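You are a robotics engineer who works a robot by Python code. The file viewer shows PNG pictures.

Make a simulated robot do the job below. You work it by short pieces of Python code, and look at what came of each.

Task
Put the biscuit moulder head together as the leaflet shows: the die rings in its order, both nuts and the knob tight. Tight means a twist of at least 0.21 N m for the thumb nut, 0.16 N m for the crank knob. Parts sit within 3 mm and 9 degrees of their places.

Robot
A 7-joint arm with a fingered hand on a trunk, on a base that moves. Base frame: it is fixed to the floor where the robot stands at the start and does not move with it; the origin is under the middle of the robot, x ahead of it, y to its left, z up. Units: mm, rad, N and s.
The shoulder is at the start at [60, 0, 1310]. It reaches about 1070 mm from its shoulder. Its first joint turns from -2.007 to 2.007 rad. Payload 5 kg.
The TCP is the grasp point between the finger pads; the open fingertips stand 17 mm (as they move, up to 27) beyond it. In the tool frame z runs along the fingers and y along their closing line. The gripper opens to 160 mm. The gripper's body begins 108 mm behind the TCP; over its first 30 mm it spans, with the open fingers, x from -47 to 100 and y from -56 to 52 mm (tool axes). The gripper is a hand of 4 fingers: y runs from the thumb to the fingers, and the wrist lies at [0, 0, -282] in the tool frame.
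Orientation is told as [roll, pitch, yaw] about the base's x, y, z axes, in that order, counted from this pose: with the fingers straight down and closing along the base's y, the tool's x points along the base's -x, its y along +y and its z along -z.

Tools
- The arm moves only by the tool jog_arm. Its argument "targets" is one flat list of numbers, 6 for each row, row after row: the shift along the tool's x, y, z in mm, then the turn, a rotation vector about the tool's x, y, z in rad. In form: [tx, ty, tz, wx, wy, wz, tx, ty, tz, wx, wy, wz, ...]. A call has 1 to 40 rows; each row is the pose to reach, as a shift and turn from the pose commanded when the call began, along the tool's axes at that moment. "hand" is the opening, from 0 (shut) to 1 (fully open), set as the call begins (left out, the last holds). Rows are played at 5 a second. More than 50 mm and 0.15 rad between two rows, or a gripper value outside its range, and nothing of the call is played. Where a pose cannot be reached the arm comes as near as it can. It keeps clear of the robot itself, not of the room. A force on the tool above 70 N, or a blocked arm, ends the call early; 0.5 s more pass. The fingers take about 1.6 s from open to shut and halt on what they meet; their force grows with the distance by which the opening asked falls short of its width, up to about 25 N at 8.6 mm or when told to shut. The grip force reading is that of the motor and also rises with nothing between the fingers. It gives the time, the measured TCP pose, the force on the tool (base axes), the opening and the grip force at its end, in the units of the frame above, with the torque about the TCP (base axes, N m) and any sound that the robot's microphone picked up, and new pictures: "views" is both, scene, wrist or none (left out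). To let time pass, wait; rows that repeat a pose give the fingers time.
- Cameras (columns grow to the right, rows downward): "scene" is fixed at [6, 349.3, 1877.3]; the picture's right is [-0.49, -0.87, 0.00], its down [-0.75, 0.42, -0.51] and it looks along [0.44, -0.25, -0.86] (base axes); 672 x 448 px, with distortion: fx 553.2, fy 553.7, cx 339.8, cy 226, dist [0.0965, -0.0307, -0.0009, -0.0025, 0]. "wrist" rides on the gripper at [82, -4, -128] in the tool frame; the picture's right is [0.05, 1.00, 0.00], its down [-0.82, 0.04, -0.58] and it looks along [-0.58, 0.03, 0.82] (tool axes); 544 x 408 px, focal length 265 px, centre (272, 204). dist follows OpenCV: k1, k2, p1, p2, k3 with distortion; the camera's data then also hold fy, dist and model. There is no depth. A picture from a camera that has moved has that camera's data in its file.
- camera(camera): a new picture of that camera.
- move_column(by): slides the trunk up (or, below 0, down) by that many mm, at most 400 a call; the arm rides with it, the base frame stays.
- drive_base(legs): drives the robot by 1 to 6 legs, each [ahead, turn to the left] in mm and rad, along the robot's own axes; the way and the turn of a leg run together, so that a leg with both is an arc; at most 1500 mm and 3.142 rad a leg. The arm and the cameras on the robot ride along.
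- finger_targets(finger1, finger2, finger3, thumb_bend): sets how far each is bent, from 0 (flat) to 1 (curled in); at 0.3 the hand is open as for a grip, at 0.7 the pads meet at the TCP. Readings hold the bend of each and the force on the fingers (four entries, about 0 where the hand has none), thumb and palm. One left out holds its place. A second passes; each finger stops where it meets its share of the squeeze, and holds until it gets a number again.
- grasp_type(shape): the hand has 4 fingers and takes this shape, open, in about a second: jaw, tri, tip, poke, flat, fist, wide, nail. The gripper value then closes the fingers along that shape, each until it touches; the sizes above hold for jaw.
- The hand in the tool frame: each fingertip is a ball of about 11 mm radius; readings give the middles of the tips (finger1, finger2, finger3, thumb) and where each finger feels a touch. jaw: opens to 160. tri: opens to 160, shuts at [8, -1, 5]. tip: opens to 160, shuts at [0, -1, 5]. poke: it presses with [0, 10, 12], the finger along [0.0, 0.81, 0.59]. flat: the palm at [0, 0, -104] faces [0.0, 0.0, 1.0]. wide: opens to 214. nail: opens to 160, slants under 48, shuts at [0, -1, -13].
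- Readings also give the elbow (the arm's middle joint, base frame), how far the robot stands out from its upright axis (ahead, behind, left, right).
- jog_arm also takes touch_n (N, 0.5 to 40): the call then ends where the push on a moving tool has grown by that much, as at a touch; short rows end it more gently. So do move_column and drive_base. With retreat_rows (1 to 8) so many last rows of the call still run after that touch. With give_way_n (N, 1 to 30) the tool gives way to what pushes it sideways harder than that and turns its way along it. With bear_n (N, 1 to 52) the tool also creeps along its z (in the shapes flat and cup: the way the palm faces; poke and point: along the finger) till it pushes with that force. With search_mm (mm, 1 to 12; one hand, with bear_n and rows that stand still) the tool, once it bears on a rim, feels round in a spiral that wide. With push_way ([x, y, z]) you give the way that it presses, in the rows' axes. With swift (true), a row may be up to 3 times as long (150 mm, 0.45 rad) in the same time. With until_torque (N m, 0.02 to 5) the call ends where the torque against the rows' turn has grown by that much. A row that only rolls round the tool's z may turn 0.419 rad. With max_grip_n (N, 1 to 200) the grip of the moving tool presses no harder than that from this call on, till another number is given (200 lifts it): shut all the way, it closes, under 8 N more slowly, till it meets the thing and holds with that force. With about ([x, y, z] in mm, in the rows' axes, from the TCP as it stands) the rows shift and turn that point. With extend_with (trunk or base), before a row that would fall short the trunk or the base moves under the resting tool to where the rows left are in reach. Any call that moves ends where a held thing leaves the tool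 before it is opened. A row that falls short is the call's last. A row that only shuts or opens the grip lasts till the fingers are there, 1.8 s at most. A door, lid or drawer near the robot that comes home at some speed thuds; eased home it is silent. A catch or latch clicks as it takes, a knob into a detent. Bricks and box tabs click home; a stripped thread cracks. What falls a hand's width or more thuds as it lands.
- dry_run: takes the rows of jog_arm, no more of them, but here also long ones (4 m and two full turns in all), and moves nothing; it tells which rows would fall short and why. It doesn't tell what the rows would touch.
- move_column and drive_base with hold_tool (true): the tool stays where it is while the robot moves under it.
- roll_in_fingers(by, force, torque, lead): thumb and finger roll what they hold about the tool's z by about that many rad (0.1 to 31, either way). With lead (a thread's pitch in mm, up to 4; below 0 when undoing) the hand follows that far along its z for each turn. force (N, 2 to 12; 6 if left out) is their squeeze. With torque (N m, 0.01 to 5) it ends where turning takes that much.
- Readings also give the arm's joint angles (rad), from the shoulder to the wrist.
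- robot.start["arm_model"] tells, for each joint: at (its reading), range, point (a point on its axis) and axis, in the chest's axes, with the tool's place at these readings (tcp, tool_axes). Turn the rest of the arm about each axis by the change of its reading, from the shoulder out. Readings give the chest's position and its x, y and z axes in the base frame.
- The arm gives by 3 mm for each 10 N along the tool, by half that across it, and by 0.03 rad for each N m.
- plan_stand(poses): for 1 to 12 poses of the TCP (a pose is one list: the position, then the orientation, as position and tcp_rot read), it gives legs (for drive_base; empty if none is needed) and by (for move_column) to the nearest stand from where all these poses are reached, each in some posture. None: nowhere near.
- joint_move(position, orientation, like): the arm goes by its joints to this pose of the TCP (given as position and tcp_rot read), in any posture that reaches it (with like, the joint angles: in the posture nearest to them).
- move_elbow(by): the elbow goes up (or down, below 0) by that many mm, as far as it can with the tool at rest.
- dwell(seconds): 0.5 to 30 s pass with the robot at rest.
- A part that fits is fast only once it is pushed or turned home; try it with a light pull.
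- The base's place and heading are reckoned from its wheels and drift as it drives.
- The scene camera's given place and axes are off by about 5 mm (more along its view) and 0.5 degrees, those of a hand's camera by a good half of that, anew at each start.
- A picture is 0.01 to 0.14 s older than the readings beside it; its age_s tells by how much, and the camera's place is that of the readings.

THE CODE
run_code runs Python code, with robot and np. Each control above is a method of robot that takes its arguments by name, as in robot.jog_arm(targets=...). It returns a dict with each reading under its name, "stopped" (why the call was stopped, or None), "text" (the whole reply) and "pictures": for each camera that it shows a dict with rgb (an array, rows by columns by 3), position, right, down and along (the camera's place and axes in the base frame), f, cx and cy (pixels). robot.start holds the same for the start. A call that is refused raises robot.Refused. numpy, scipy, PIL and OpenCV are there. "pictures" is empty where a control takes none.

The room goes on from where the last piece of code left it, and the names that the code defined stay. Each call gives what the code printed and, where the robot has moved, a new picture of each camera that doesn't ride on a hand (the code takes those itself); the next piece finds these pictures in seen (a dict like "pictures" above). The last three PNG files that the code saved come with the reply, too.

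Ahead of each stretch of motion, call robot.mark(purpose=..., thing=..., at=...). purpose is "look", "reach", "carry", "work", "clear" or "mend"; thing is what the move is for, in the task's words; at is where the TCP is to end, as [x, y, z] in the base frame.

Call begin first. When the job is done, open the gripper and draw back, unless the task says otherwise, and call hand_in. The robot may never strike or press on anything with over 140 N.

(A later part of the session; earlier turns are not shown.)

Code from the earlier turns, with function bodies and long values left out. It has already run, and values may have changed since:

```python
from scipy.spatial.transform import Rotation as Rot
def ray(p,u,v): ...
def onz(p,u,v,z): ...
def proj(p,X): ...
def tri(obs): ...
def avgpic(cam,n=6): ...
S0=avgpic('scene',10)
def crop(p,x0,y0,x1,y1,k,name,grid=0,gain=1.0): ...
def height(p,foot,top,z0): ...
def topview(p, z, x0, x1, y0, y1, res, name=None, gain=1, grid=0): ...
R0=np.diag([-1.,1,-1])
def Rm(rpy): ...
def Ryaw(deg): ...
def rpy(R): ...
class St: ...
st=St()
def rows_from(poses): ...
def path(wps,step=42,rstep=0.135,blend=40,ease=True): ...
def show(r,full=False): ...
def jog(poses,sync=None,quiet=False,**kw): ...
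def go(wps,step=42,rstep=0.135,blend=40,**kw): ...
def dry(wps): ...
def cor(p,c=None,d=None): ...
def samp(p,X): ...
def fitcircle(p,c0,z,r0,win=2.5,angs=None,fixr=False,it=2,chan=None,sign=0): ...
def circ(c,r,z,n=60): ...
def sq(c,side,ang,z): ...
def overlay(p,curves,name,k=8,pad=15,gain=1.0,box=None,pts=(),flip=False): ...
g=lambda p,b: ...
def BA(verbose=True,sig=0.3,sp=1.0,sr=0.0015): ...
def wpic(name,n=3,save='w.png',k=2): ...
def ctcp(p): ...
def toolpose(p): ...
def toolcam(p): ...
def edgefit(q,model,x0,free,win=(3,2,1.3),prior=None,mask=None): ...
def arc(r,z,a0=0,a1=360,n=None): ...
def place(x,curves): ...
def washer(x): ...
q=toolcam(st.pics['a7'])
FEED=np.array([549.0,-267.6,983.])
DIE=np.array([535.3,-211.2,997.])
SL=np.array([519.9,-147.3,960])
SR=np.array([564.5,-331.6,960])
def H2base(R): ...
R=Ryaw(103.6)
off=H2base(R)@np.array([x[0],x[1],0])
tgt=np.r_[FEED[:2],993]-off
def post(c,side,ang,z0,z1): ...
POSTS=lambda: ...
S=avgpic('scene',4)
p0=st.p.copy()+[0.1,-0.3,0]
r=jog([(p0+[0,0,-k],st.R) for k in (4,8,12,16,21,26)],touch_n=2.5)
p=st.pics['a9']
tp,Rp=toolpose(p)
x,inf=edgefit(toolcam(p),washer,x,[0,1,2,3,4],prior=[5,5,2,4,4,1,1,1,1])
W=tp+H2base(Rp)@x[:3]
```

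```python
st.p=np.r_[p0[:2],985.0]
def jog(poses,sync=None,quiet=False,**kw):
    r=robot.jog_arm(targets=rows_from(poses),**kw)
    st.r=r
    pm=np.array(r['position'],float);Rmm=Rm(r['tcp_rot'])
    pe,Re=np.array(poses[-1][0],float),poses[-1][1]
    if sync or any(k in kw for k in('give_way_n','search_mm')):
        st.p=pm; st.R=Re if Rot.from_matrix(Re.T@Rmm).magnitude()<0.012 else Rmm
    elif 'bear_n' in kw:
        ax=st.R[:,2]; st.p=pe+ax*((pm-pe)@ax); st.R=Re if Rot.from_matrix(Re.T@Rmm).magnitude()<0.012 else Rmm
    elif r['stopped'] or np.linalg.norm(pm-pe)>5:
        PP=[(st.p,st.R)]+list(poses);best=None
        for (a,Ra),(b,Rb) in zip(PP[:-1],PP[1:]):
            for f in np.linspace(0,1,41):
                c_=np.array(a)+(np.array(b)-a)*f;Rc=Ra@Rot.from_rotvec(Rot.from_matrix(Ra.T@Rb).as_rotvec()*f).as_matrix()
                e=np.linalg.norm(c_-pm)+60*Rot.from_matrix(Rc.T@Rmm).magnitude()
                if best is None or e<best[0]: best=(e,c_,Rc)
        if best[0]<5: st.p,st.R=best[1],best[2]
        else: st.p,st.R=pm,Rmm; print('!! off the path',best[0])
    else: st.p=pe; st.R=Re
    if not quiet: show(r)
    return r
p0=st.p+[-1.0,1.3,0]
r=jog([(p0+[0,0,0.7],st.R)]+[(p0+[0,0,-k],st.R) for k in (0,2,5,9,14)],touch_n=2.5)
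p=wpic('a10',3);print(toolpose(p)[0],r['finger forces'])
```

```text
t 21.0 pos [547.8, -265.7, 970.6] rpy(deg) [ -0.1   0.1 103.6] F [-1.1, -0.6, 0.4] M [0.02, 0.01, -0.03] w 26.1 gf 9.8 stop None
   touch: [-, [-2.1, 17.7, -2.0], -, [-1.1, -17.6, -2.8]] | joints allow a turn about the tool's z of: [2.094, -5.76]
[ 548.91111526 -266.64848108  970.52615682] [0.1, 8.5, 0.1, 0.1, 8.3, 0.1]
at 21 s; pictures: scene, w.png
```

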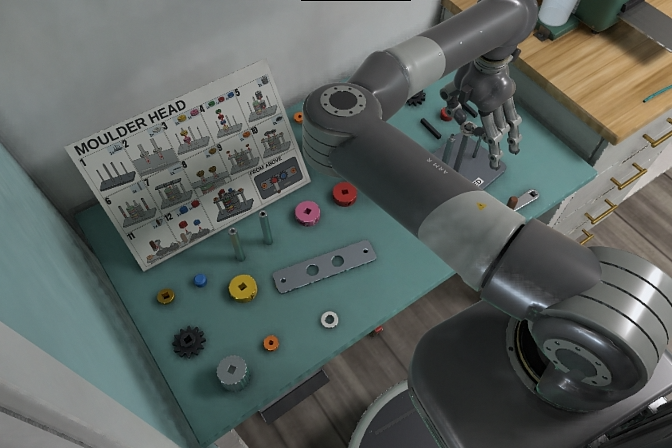

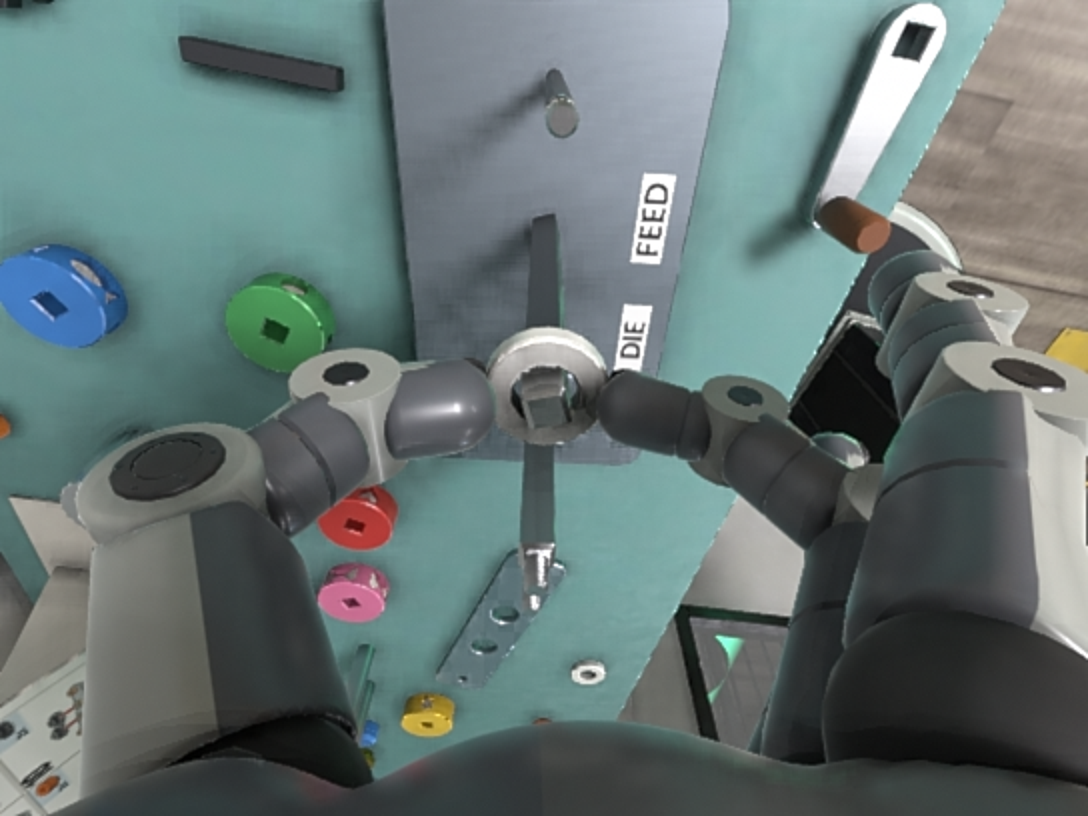

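```python
p0=st.p+[-0.3,-0.1,0]
robot.mark(purpose='carry',thing='washer (right)',at=[549,-267,886])
r=jog([(np.r_[p0[:2],z],st.R) for z in (955,935,915,900,890,885)],touch_n=4)
p=wpic('a11',3);print(toolpose(p)[0],r['finger forces'])
S=avgpic('scene',2);crop(S,410,80,540,230,7,'b.png',10,1.3)
```

```text
t 24.8 pos [547.2, -266.2, 884.8] rpy(deg) [ -0.1   0.1 103.6] F [0.2, 0.3, -0.3] M [0.02, 0.03, 0.0] w 26.1 gf 10.0 stop None
   touch: [-, [-1.8, 16.9, -1.3], -, [-0.9, -18.2, -1.9]] | joints allow a turn about the tool's z of: [1.92, -5.76]
[ 548.46096242 -265.81553265  884.63229551] [0.0, 8.7, 0.0, 0.0, 8.4, 0.0]
at 25 s; pictures: scene, w.png, b.png
```

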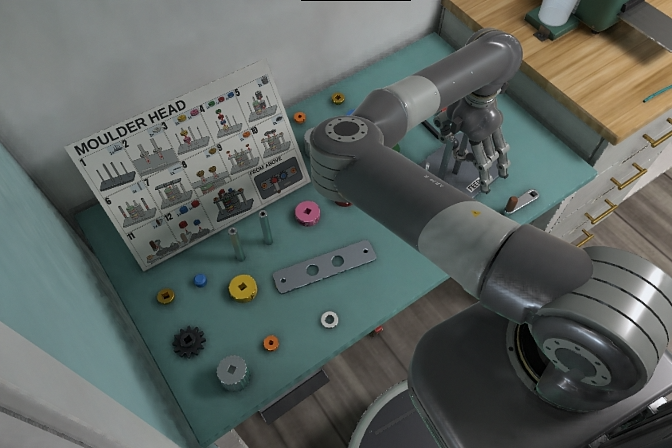

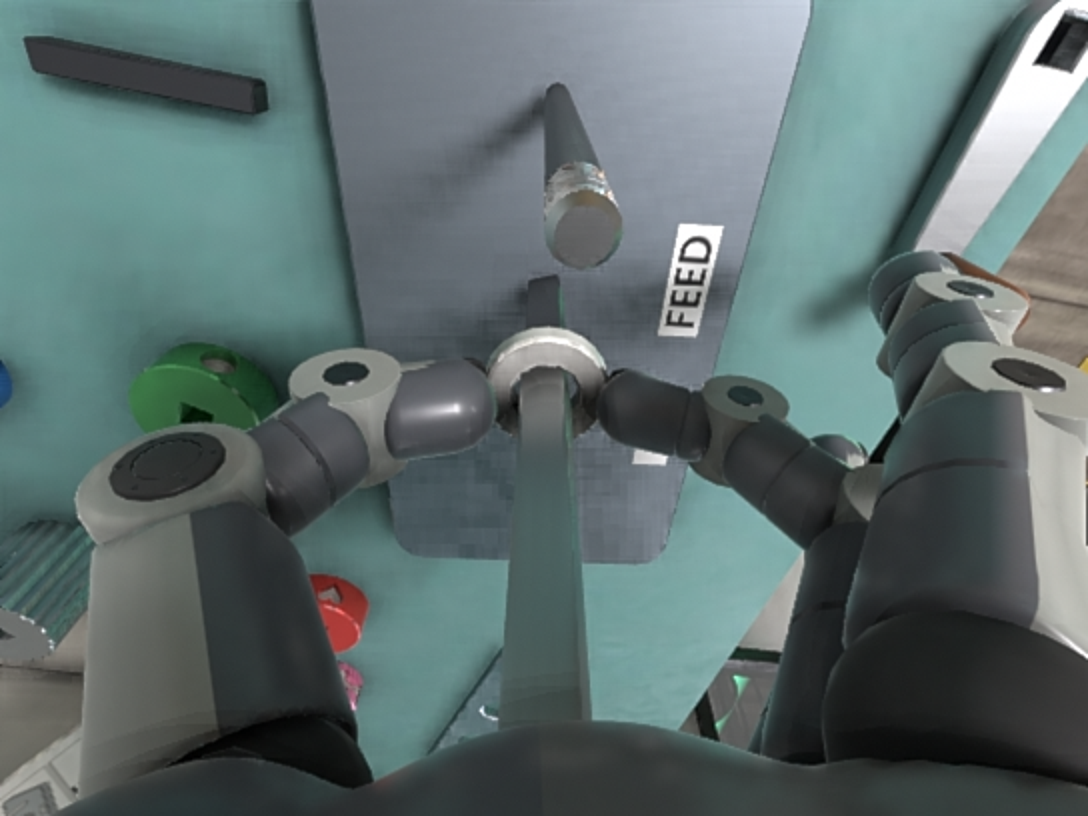

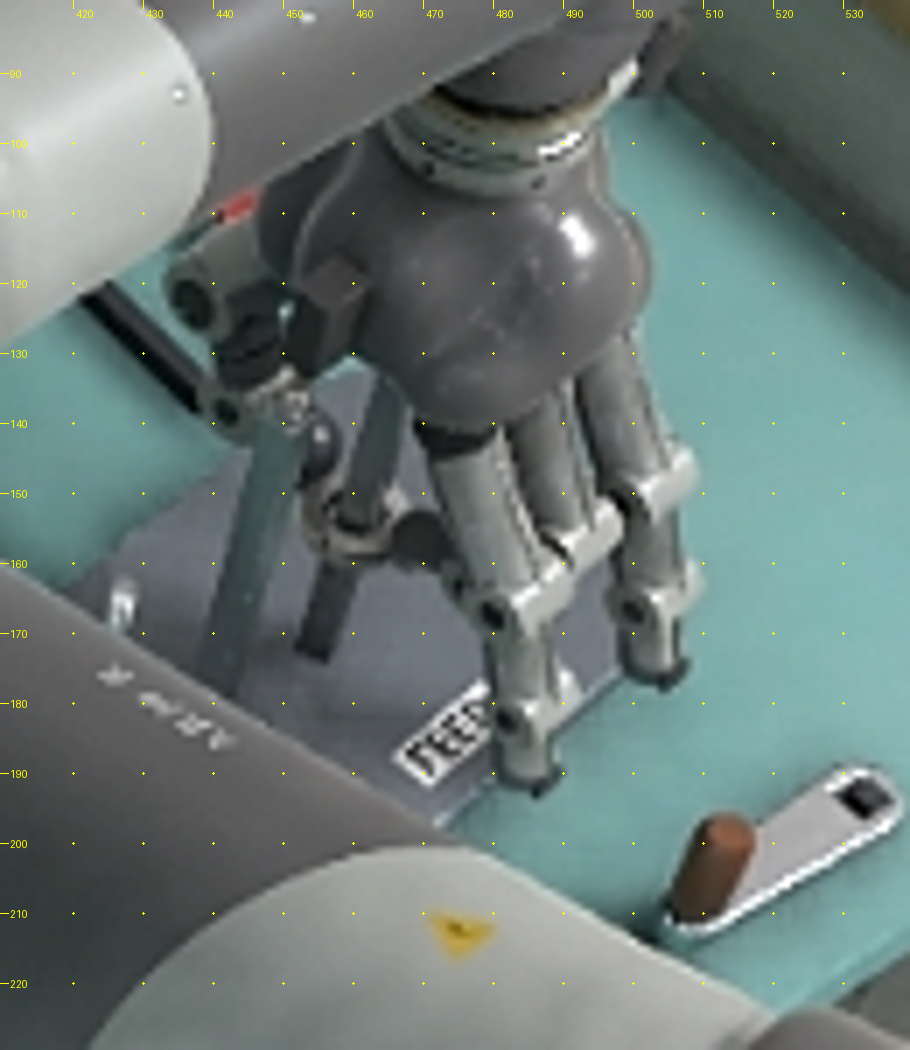

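```python
robot.mark(purpose='clear',thing='washer (right)',at=[548,-267,1028])
r=jog([(st.p,st.R)]*2,hand=46/160)
p=wpic('a12',3)
```

```text
t 26.4 pos [547.1, -266.2, 885.2] rpy(deg) [ -0.1   0.1 103.6] F [0.1, -0.7, 0.4] M [0.01, 0.03, 0.01] w 47.3 gf 0.0 stop None
   mean force: [-0.01, 0.07, 0.07] | joints allow a turn about the tool's z of: [1.92, -5.76]
at 26 s; pictures: scene, w.png
```

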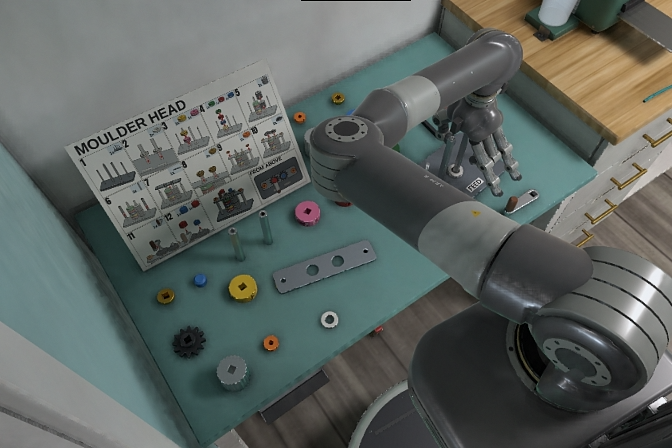

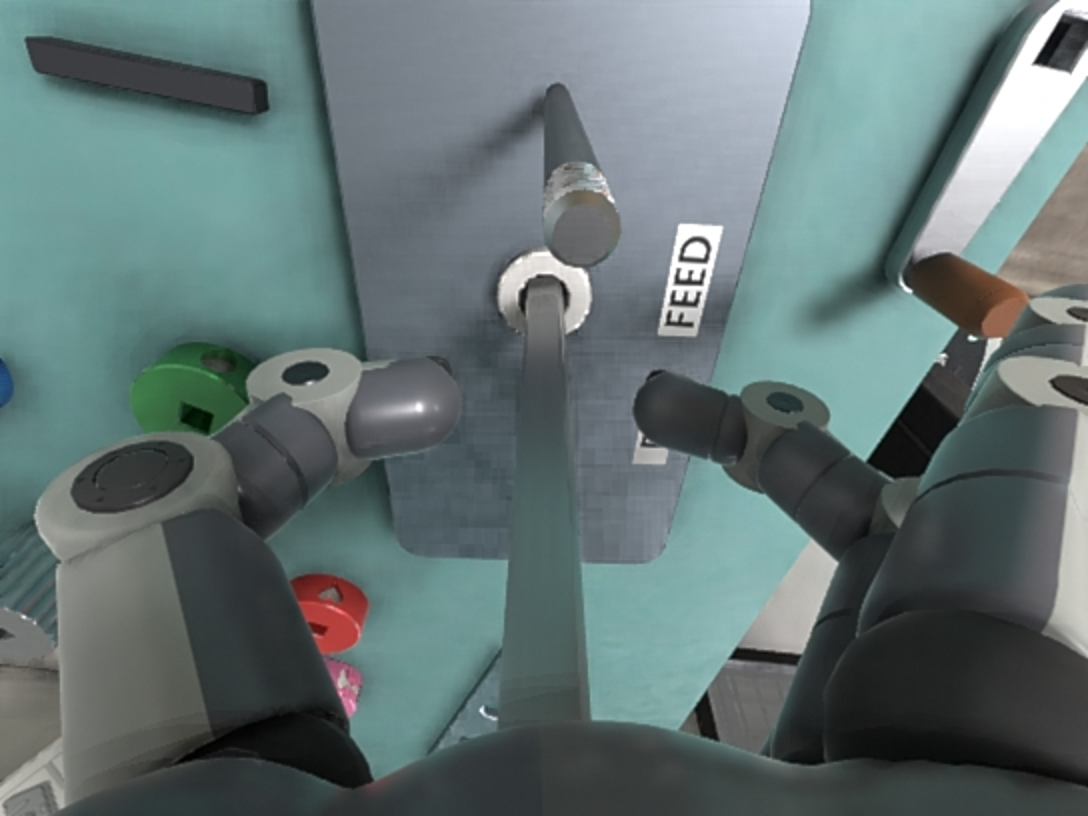

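```python
R=Ryaw(103.6)
def path(wps,step=42,rstep=0.135,blend=40,ease=True):
    P=[st.p.copy()]+[np.array(w[0],float) for w in wps]; Rs=[st.R]+[w[1] for w in wps]
    cost=[max(np.linalg.norm(P[i+1]-P[i])/step,Rot.from_matrix(Rs[i].T@Rs[i+1]).magnitude()/rstep,1e-3) for i in range(len(wps))]
    S=np.r_[0,np.cumsum(cost)]
    def at(x):
        x=min(max(x,0),S[-1]);i=min(np.searchsorted(S,x,side='right')-1,len(wps)-1);f=(x-S[i])/cost[i]
        return P[i]+(P[i+1]-P[i])*f, Rs[i]@Rot.from_rotvec(Rot.from_matrix(Rs[i].T@Rs[i+1]).as_rotvec()*f).as_matrix()
    def atb(x):
        for i in range(1,len(wps)):
            b=min(blend/step,cost[i-1]*0.45,cost[i]*0.45)
            if b>0 and abs(x-S[i])<b:
                t=(x-S[i]+b)/(2*b);a,Ra=at(S[i]-b);c,Rc=at(S[i]+b)
                return (1-t)**2*a+2*t*(1-t)*P[i]+t*t*c,at(x)[1]
        return at(x)
    T=S[-1]
    if T>1.6:
        n=int(np.ceil(T+1.85)); w=np.ones(n); w[0]=0.5; w[-2]=0.5; w[-1]=0.15
    else: w=np.array([1,1,0.3]) if T>0.3 else np.array([1,0.3])
    xs=np.cumsum(w)/w.sum()*T
    return [atb(x) for x in xs]
rows=path([([548,-267,1035],R),([470,-70,1025],R),([380,150,930],R)],blend=30)
robot.mark(purpose='reach',thing='washer (left)',at=[376,164,800])
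r=jog(rows)
p=wpic('b1',6);print(r['joint angles'],r['elbow'])
```

```text
t 30.3 pos [381.9, 151.1, 930.8] rpy(deg) [ -0.1   0.2 103.6] F [0.7, -0.5, 1.1] M [0.02, -0.03, -0.02] w 47.3 gf 0.1 stop None
   joints allow a turn about the tool's z of: [0.524, -4.712]
[-1.672, 1.751, -1.333, 2.363, 1.276, 1.857, 1.595] [60.6, 380.0, 1237.5]
at 30 s; pictures: scene, w.png
```

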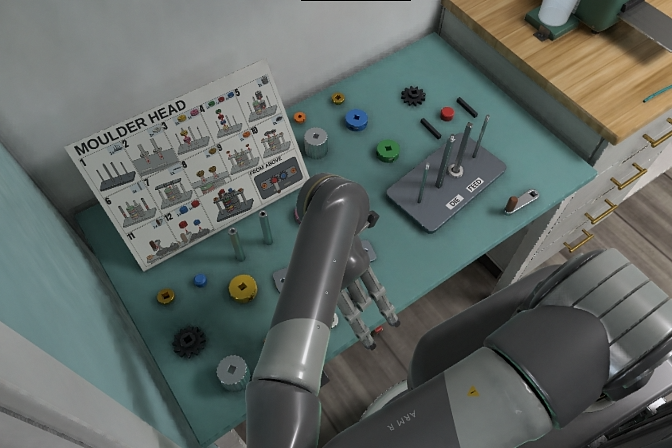

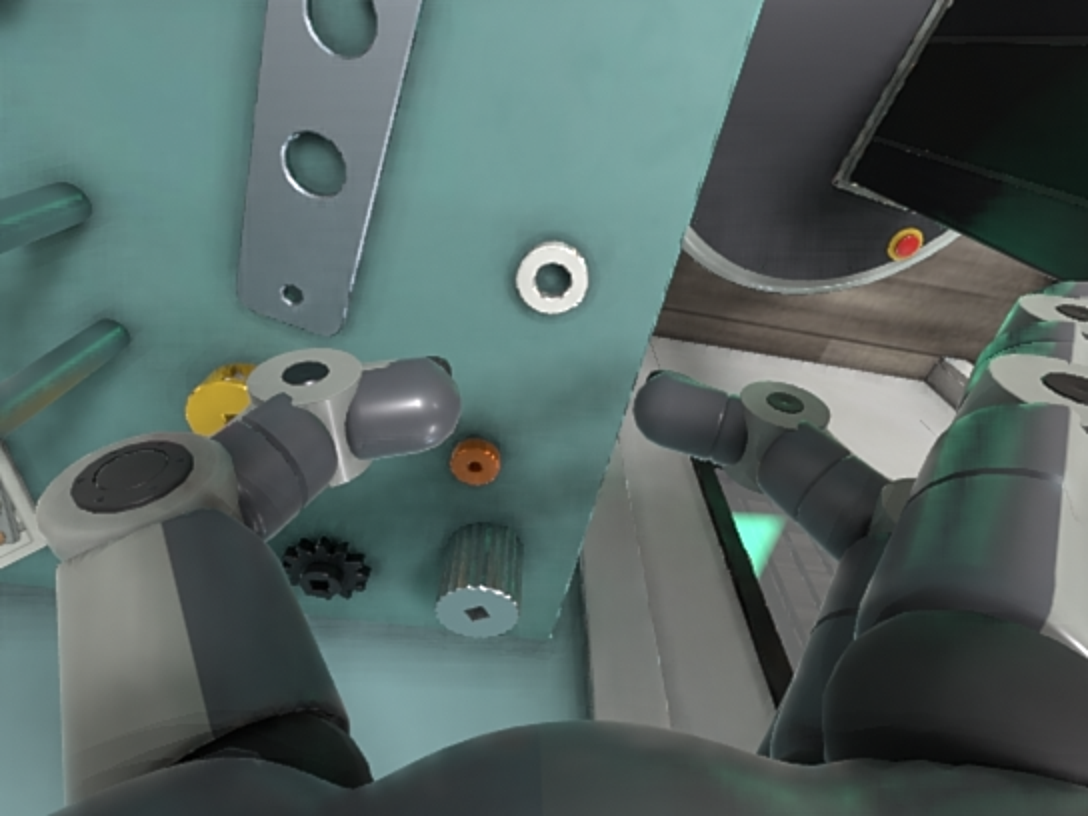

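```python
print(st.r['text'])
q=cor(st.pics['b1'])
crop(q,250,120,544,408,5,'a.png',20,1.2)
crop(S0,0,130,260,448,4,'b.png',20,1.5)
c,r_,ok,E=fitcircle(q,[376,164.6],806.3,17.8);print(c,r_,ok)
print('table corner',onz(q,276,318,800),'wall/floor',[onz(q,u,v,0).round() for u,v in [(330,168),(400,180),(460,190),(345,142)]])
```

```text
t: 30.3
position: [381.9, 151.1, 930.8]
tcp_rot: [-0.002, 0.004, 1.809]
wrist_force: [0.7, -0.5, 1.1]
moment: [0.02, -0.03, -0.02]
gripper_width: 47.3
finger_force: 0.1
shape: nail
bend: [0.02, 0.63, 0.02, 0.46]
finger forces: [0.0, 0.1, 0.0, 0.0, 0.0, 0.0]
fingertips: [[30.7, 122.7, -13.3], [0.1, 34.0, -12.0], [-30.0, 123.5, -12.8], [-0.4, -36.3, -13.8]]
joint angles: [-1.672, 1.751, -1.333, 2.363, 1.276, 1.857, 1.595]
elbow: [60.6, 380.0, 1237.5]
joints allow a turn about the tool's z of: [0.524, -4.712]
trunk travel left (down, up): [-926.0, 64.0]
robot x, y, heading: [-2.3, 1.3, 0.003]
stands out: [478.0, 302.0, 464.0, 345.0]
chest position: [-0.3, 0.0, 1316.4]
chest axes: [[1.0, 0.0, -0.0001], [0.0, 1.0, -0.0002], [0.0001, 0.0002, 1.0]]
[373.44406191 164.75905366] 17.769514854957265 0.8777777777777778
table corner [280.13909359 472.81808866 800.        ] wall/floor [array([  6., 525.,   0.]), array([-327.,  491.,    0.]), array([-626.,  459.,    0.]), array([ -6., 395.,   0.])]
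at 30 s; pictures: a.png, b.png
```

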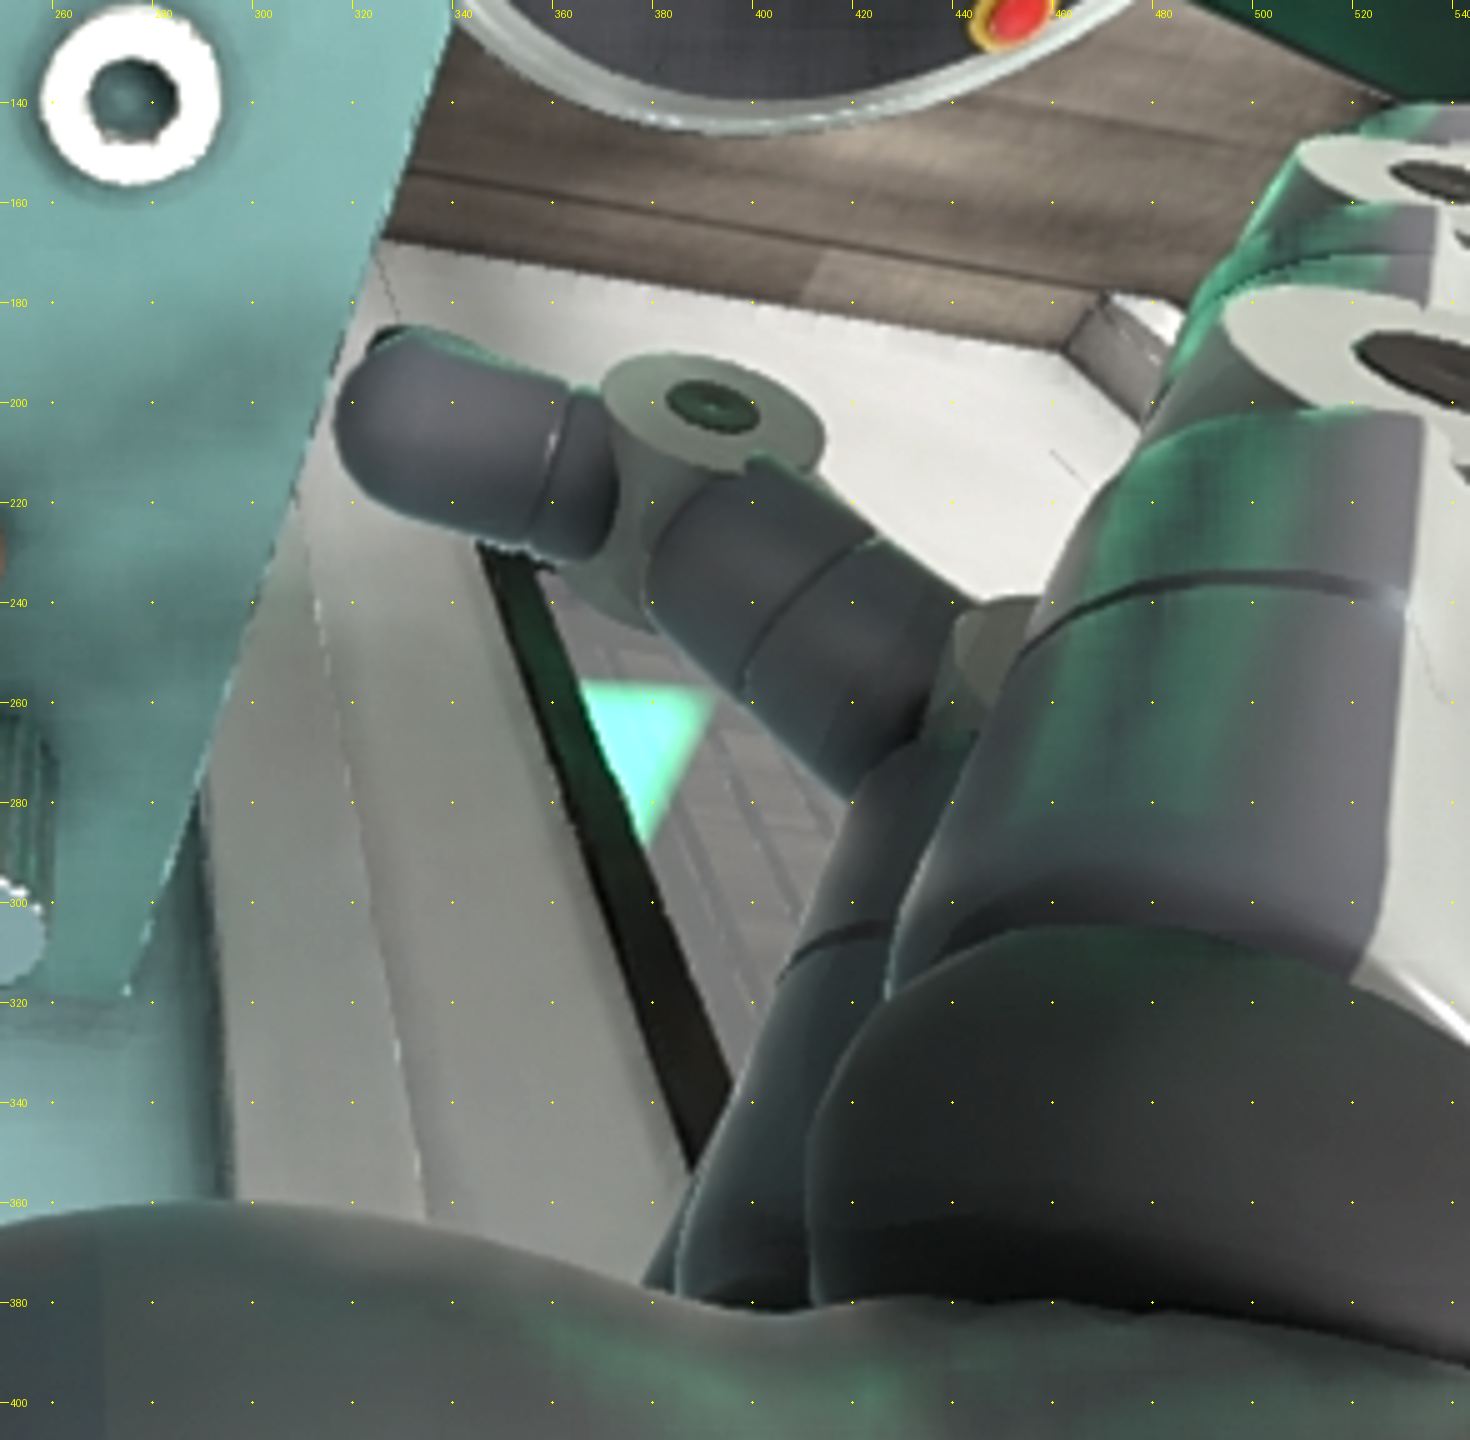

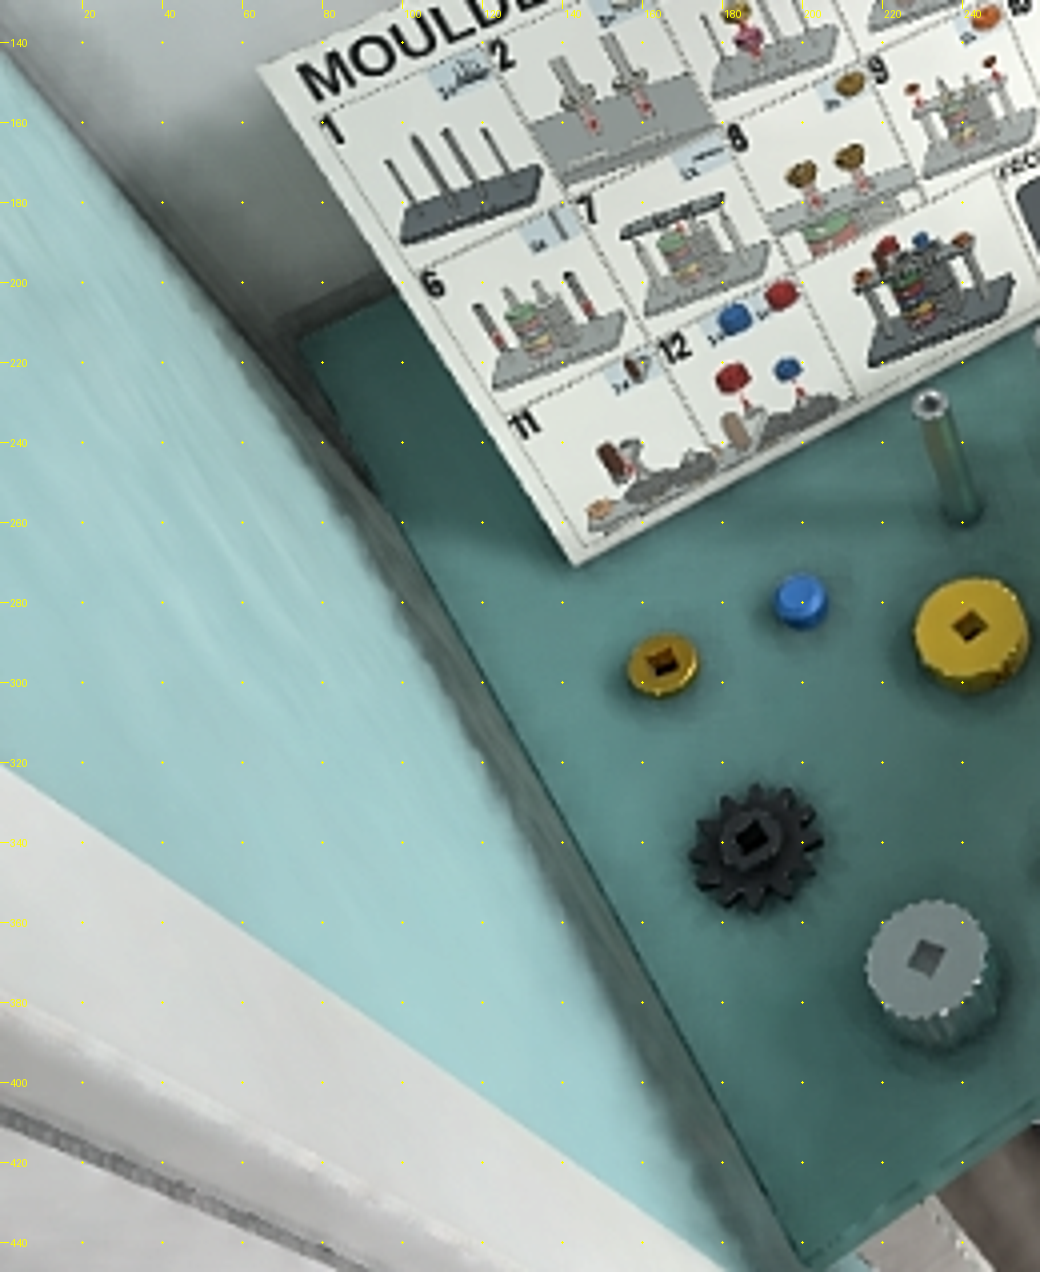

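```python
R=Ryaw(103.6);tgt=np.array([375.0,164.7,813])-R@np.array([0,-1,0])
r=go([(tgt+[0,0,40],R),(tgt,R)],step=36)
p=wpic('b2',4);print(r['joint angles'],r['elbow'],r['stands out'])
q=cor(p);tp,Rp=toolpose(p)
c,r_,ok,E=fitcircle(q,[375,164.7],806.3,9.2);print(c,r_,ok,tp,tp-st.p)
```

```text
t 31.8 pos [375.3, 165.6, 813.1] rpy(deg) [ -0.1   0.  103.6] F [0.0, 0.8, 0.1] M [-0.01, 0.01, 0.02] w 47.3 gf 0.0 stop None
   joints allow a turn about the tool's z of: [1.222, -1.571]
[-1.646, 1.773, -1.042, 2.215, 1.616, 1.538, 1.759] [65.0, 375.4, 1222.0] [472.0, 302.0, 460.0, 345.0]
[373.99216969 166.08702766] 9.118303484027052 0.9666666666666667 [374.85113584 165.14963409 813.47412443] [0.82309685 0.6847762  0.47412443]
at 32 s; pictures: scene, w.png
```

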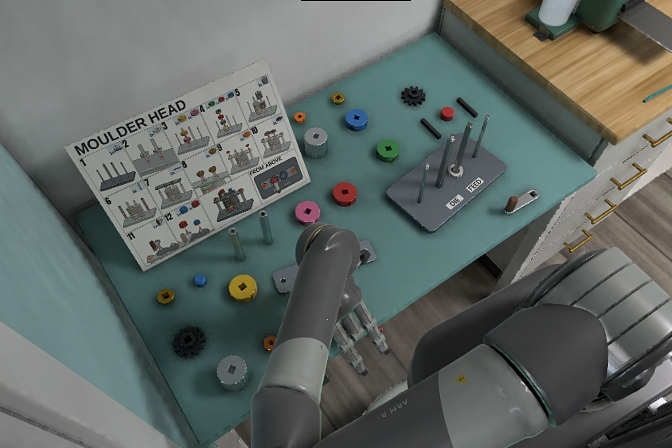

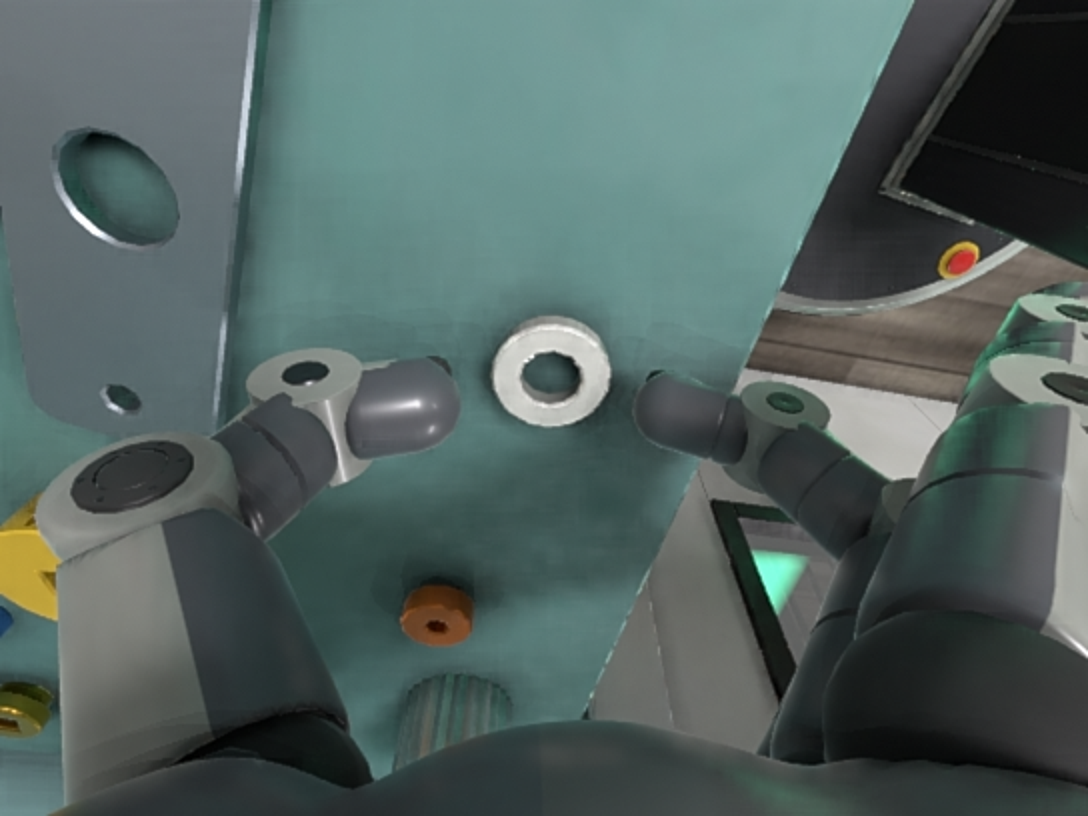

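```python
d=np.r_[c-(tp+Rp@[0,-1,0])[:2],0];print(d)
p0=st.p+d
r=jog([(np.r_[p0[:2],z],st.R) for z in (808,803,800,798,796)],touch_n=2.5)
r=jog([(st.p,st.R)]*2,hand=0,max_grip_n=6,bear_n=3)
robot.mark(purpose='carry',thing='washer (left)',at=[535,-211,897])
p0=st.p.copy()
r=jog([(p0+[0,0,k],st.R) for k in (7,15,25,45)],max_grip_n=10)
p=wpic('b3',4);print(r['fingertips'],r['finger forces'])
x,inf=edgefit(toolcam(p),washer,[-0.8,-0.8,4.4,0,0,0,17.83,9.26,6],[0,1,2,3,4],prior=[5,5,2,4,4,1,1,1,1]);print(x.round(2),inf)
overlay(toolcam(p),washer(x),'a.png',k=10)
```

```text
[-1.83071774  0.70140405  0.        ]
t 33.4 pos [373.8, 166.6, 799.3] rpy(deg) [ -0.1   0.1 103.6] F [1.0, 0.3, 0.5] M [-0.02, 0.04, 0.01] w 47.7 gf 0.0 stop stopped in row 5: the force on the tool changed by as much as was asked; the commanded pose now lies on the row's line, as far along as the tool got
   touch: [-, [-0.7, 28.0, -2.0], -, -] | joints allow a turn about the tool's z of: [1.222, -0.175] | stopped in row 5: the force on the tool changed by as much as was asked; the commanded pose now lies on the row's line, as far along as the tool got
t 35.1 pos [373.9, 166.6, 798.9] rpy(deg) [ -0.2   0.1 103.6] F [0.2, -0.7, 2.3] M [0.04, 0.0, 0.01] w 30.0 gf 5.0 stop None
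   mean force: [0.21, -0.34, 2.69] | touch: [-, [-1.5, 15.2, -8.3], -, [-0.7, -20.2, -8.3]] | joints allow a turn about the tool's z of: [1.222, 0.0]
t 36.3 pos [373.0, 165.2, 841.5] rpy(deg) [ -0.2   0.1 103.6] F [-0.2, 0.0, 0.1] M [-0.01, -0.02, 0.02] w 27.2 gf 4.6 stop None
   touch: [-, [-3.6, 15.9, -2.9], -, [-1.3, -18.7, -3.2]] | joints allow a turn about the tool's z of: [1.222, -4.712]
[[30.4, 107.3, -1.2], [0.8, 23.1, -12.4], [-29.2, 107.2, -0.7], [0.3, -27.3, -13.6]] [0.0, 3.2, 0.1, 0.0, 3.3, 0.0]
[ 0.41 -1.4   4.65 -0.7  -0.95  0.   17.83  9.26  6.  ] {'n': 94, 'N': 94, 'good': 0.97, 'rms': 0.29}
at 36 s; pictures: scene, w.png, a.png
```

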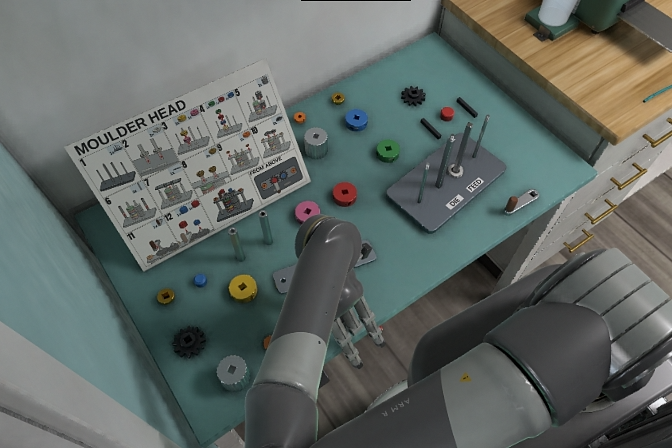

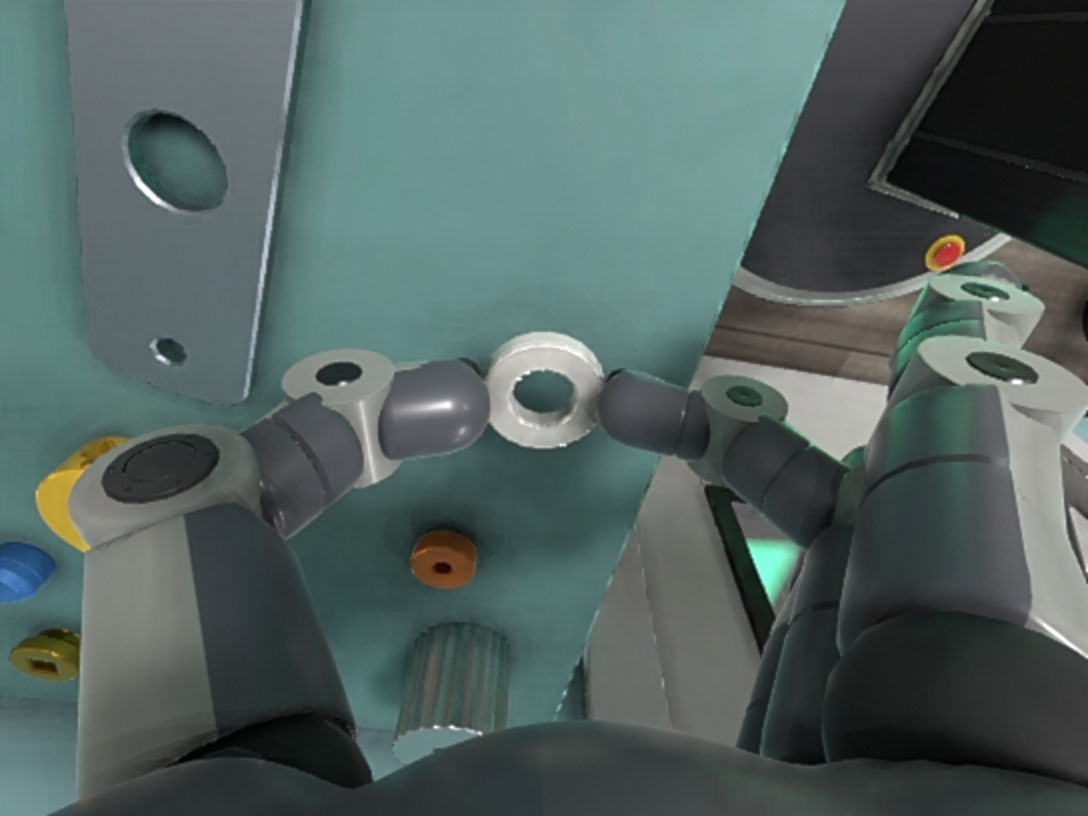

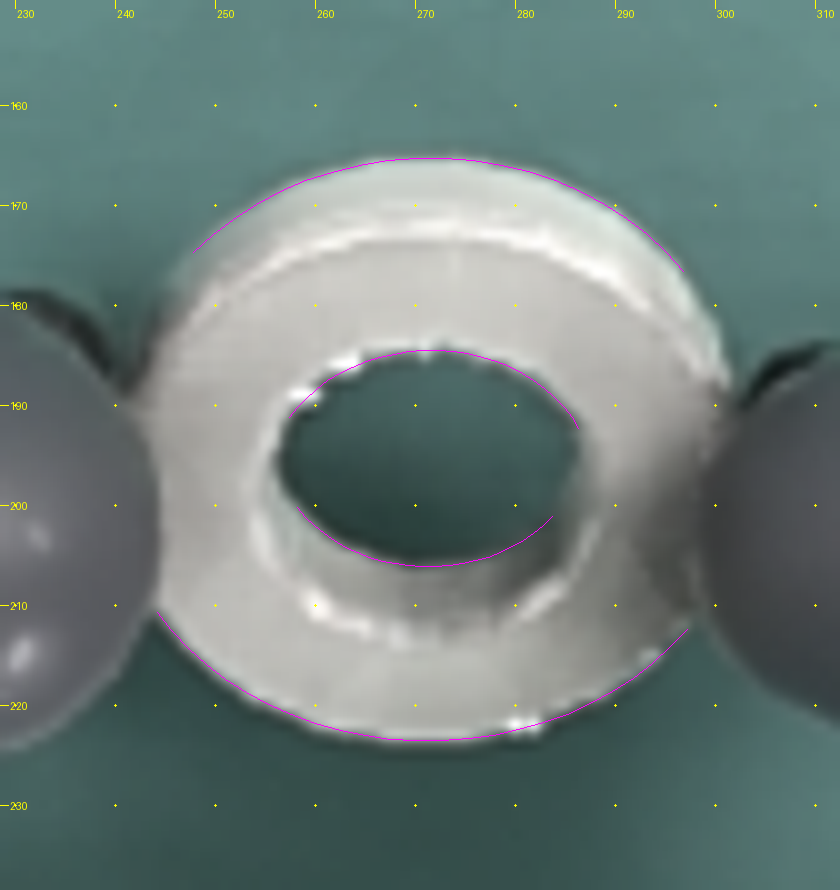

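```python
FEED=np.array([549.1,-267.1,983.]);DIE=np.array([535.4,-210.7,997.])
R=Ryaw(103.6);off=H2base(R)@np.array([x[0],x[1],0])
tgt=np.r_[DIE[:2],1006]-off
r=go([([400,110,950],R),([480,-90,1030],R),(tgt+[-2,6,24],R),(tgt,R)],blend=50)
p=wpic('b4',5);tp,Rp=toolpose(p)
x,inf=edgefit(toolcam(p),washer,x,[0,1,2,3,4],prior=[5,5,2,4,4,1,1,1,1]);print(x.round(2),inf)
W=tp+H2base(Rp)@x[:3];print('washer',W,'err',W-DIE,tp-st.p)
overlay(cor(p),POSTS(),'a.png',k=7,box=(225,40,335,260),gain=1.2)
```

```text
t 39.6 pos [535.1, -211.7, 1005.2] rpy(deg) [ -0.1   0.  103.6] F [-0.4, 0.2, -0.1] M [-0.03, -0.04, 0.02] w 26.2 gf 3.9 stop None
   touch: [-, [-2.9, 15.9, -2.2], -, [-2.8, -20.6, -1.8]] | joints allow a turn about the tool's z of: [2.269, -5.934]
[ 0.84 -1.94  3.59 -0.27 -1.49  0.   17.83  9.26  6.  ] {'n': 94, 'N': 94, 'good': 0.83, 'rms': 0.44}
washer [ 536.10133897 -211.48026501 1007.60382626] err [ 0.70133897 -0.78026501 10.60382626] [ 0.27611748 -1.33041793 -1.98552941]
at 40 s; pictures: scene, w.png, a.png
```

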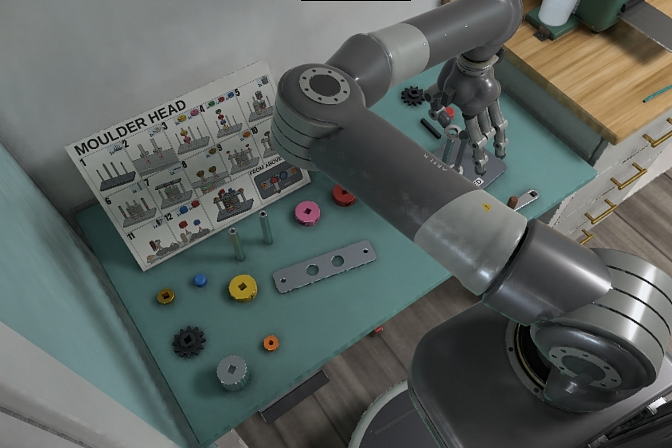

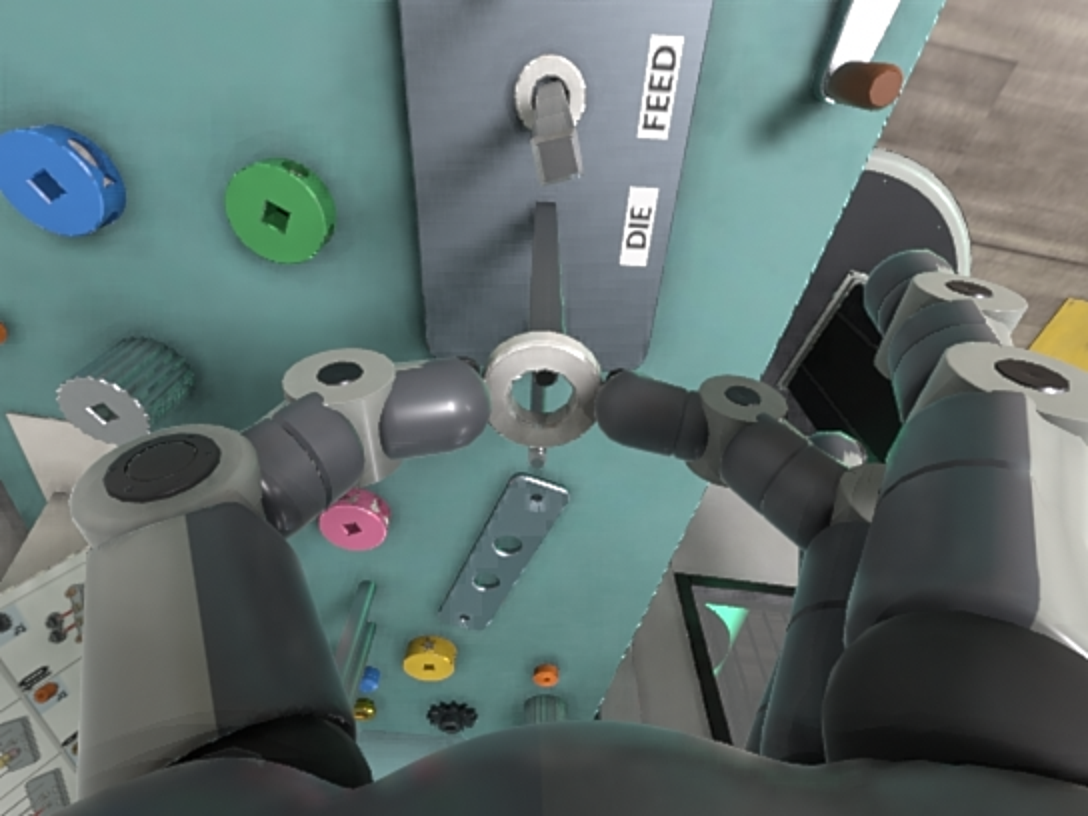

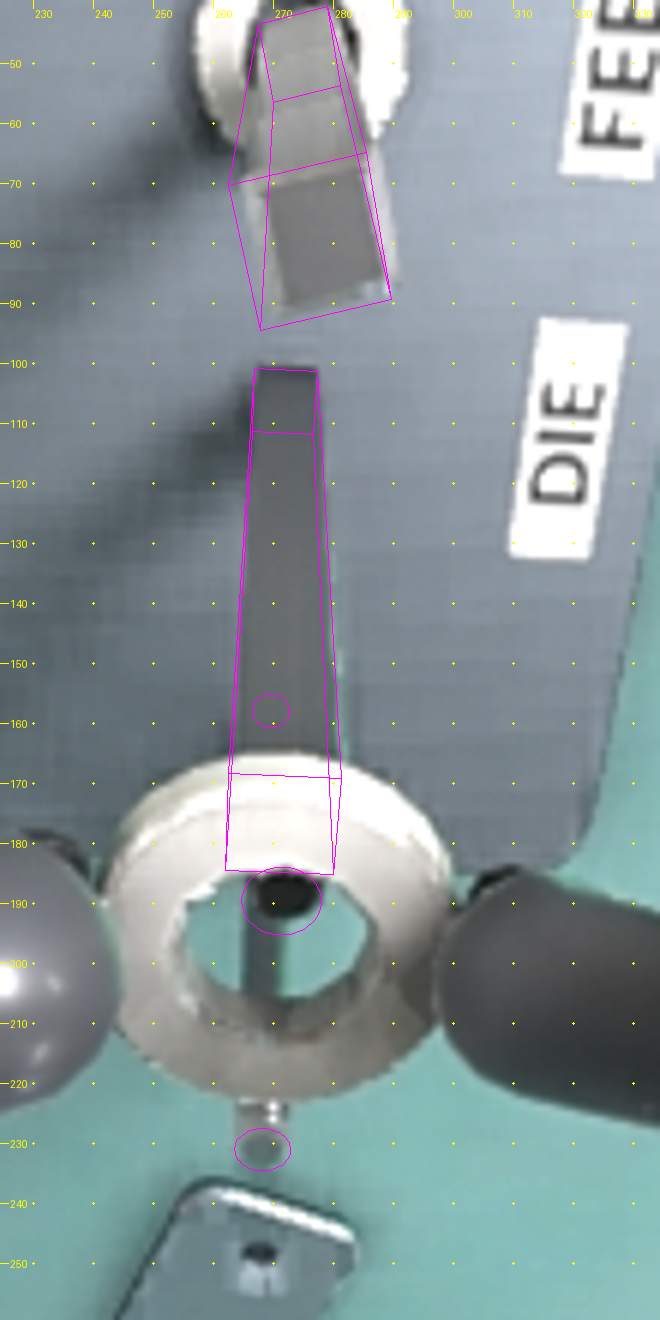

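```python
Hb=H2base(st.R)
p0=st.p+Hb@[0,1.0,0]
r=jog([(np.r_[p0[:2],z],st.R) for z in (1000,994,990,989.5)])
p=wpic('b5',5,save=None);tp,Rp=toolpose(p)
x,inf=edgefit(toolcam(p),washer,x,[0,1,2,3,4],prior=[5,5,2,4,4,1,1,1,1]);print(x.round(2),inf)
W=tp+H2base(Rp)@x[:3];print('washer',W,'err H',Hb.T@(W-DIE),tp-st.p)
overlay(cor(p),[sq(FEED,9,28.6,983),sq(FEED,12,28.6,981.5),sq(DIE,12,13.6,981.5),circ(DIE,4,997),circ(DIE,3,997),circ(W,9.26,W[2]-6),circ(SL,4,960)],'a.png',k=8,box=(235,65,310,245),gain=1.1)
crop(p,245,170,300,225,20,'b.png',5,1.3)
```

```text
t 40.6 pos [534.0, -210.7, 988.5] rpy(deg) [ -0.1   0.1 103.6] F [-0.3, 1.1, 0.1] M [-0.01, -0.02, 0.01] w 26.5 gf 4.3 stop None
   touch: [-, [-3.2, 15.9, -1.0], -, [-1.6, -20.5, -1.7]] | joints allow a turn about the tool's z of: [2.094, -5.934]
[ 1.26 -1.93  2.91 -0.02 -2.4   0.   17.83  9.26  6.  ] {'n': 94, 'N': 94, 'good': 0.82, 'rms': 0.5}
washer [ 535.48403919 -210.52507455  990.40807339] err H [ 0.15025956 -0.12281515 -6.59192661] [ 0.74342886 -0.55381108 -2.00014329]
at 41 s; pictures: scene, a.png, b.png
```

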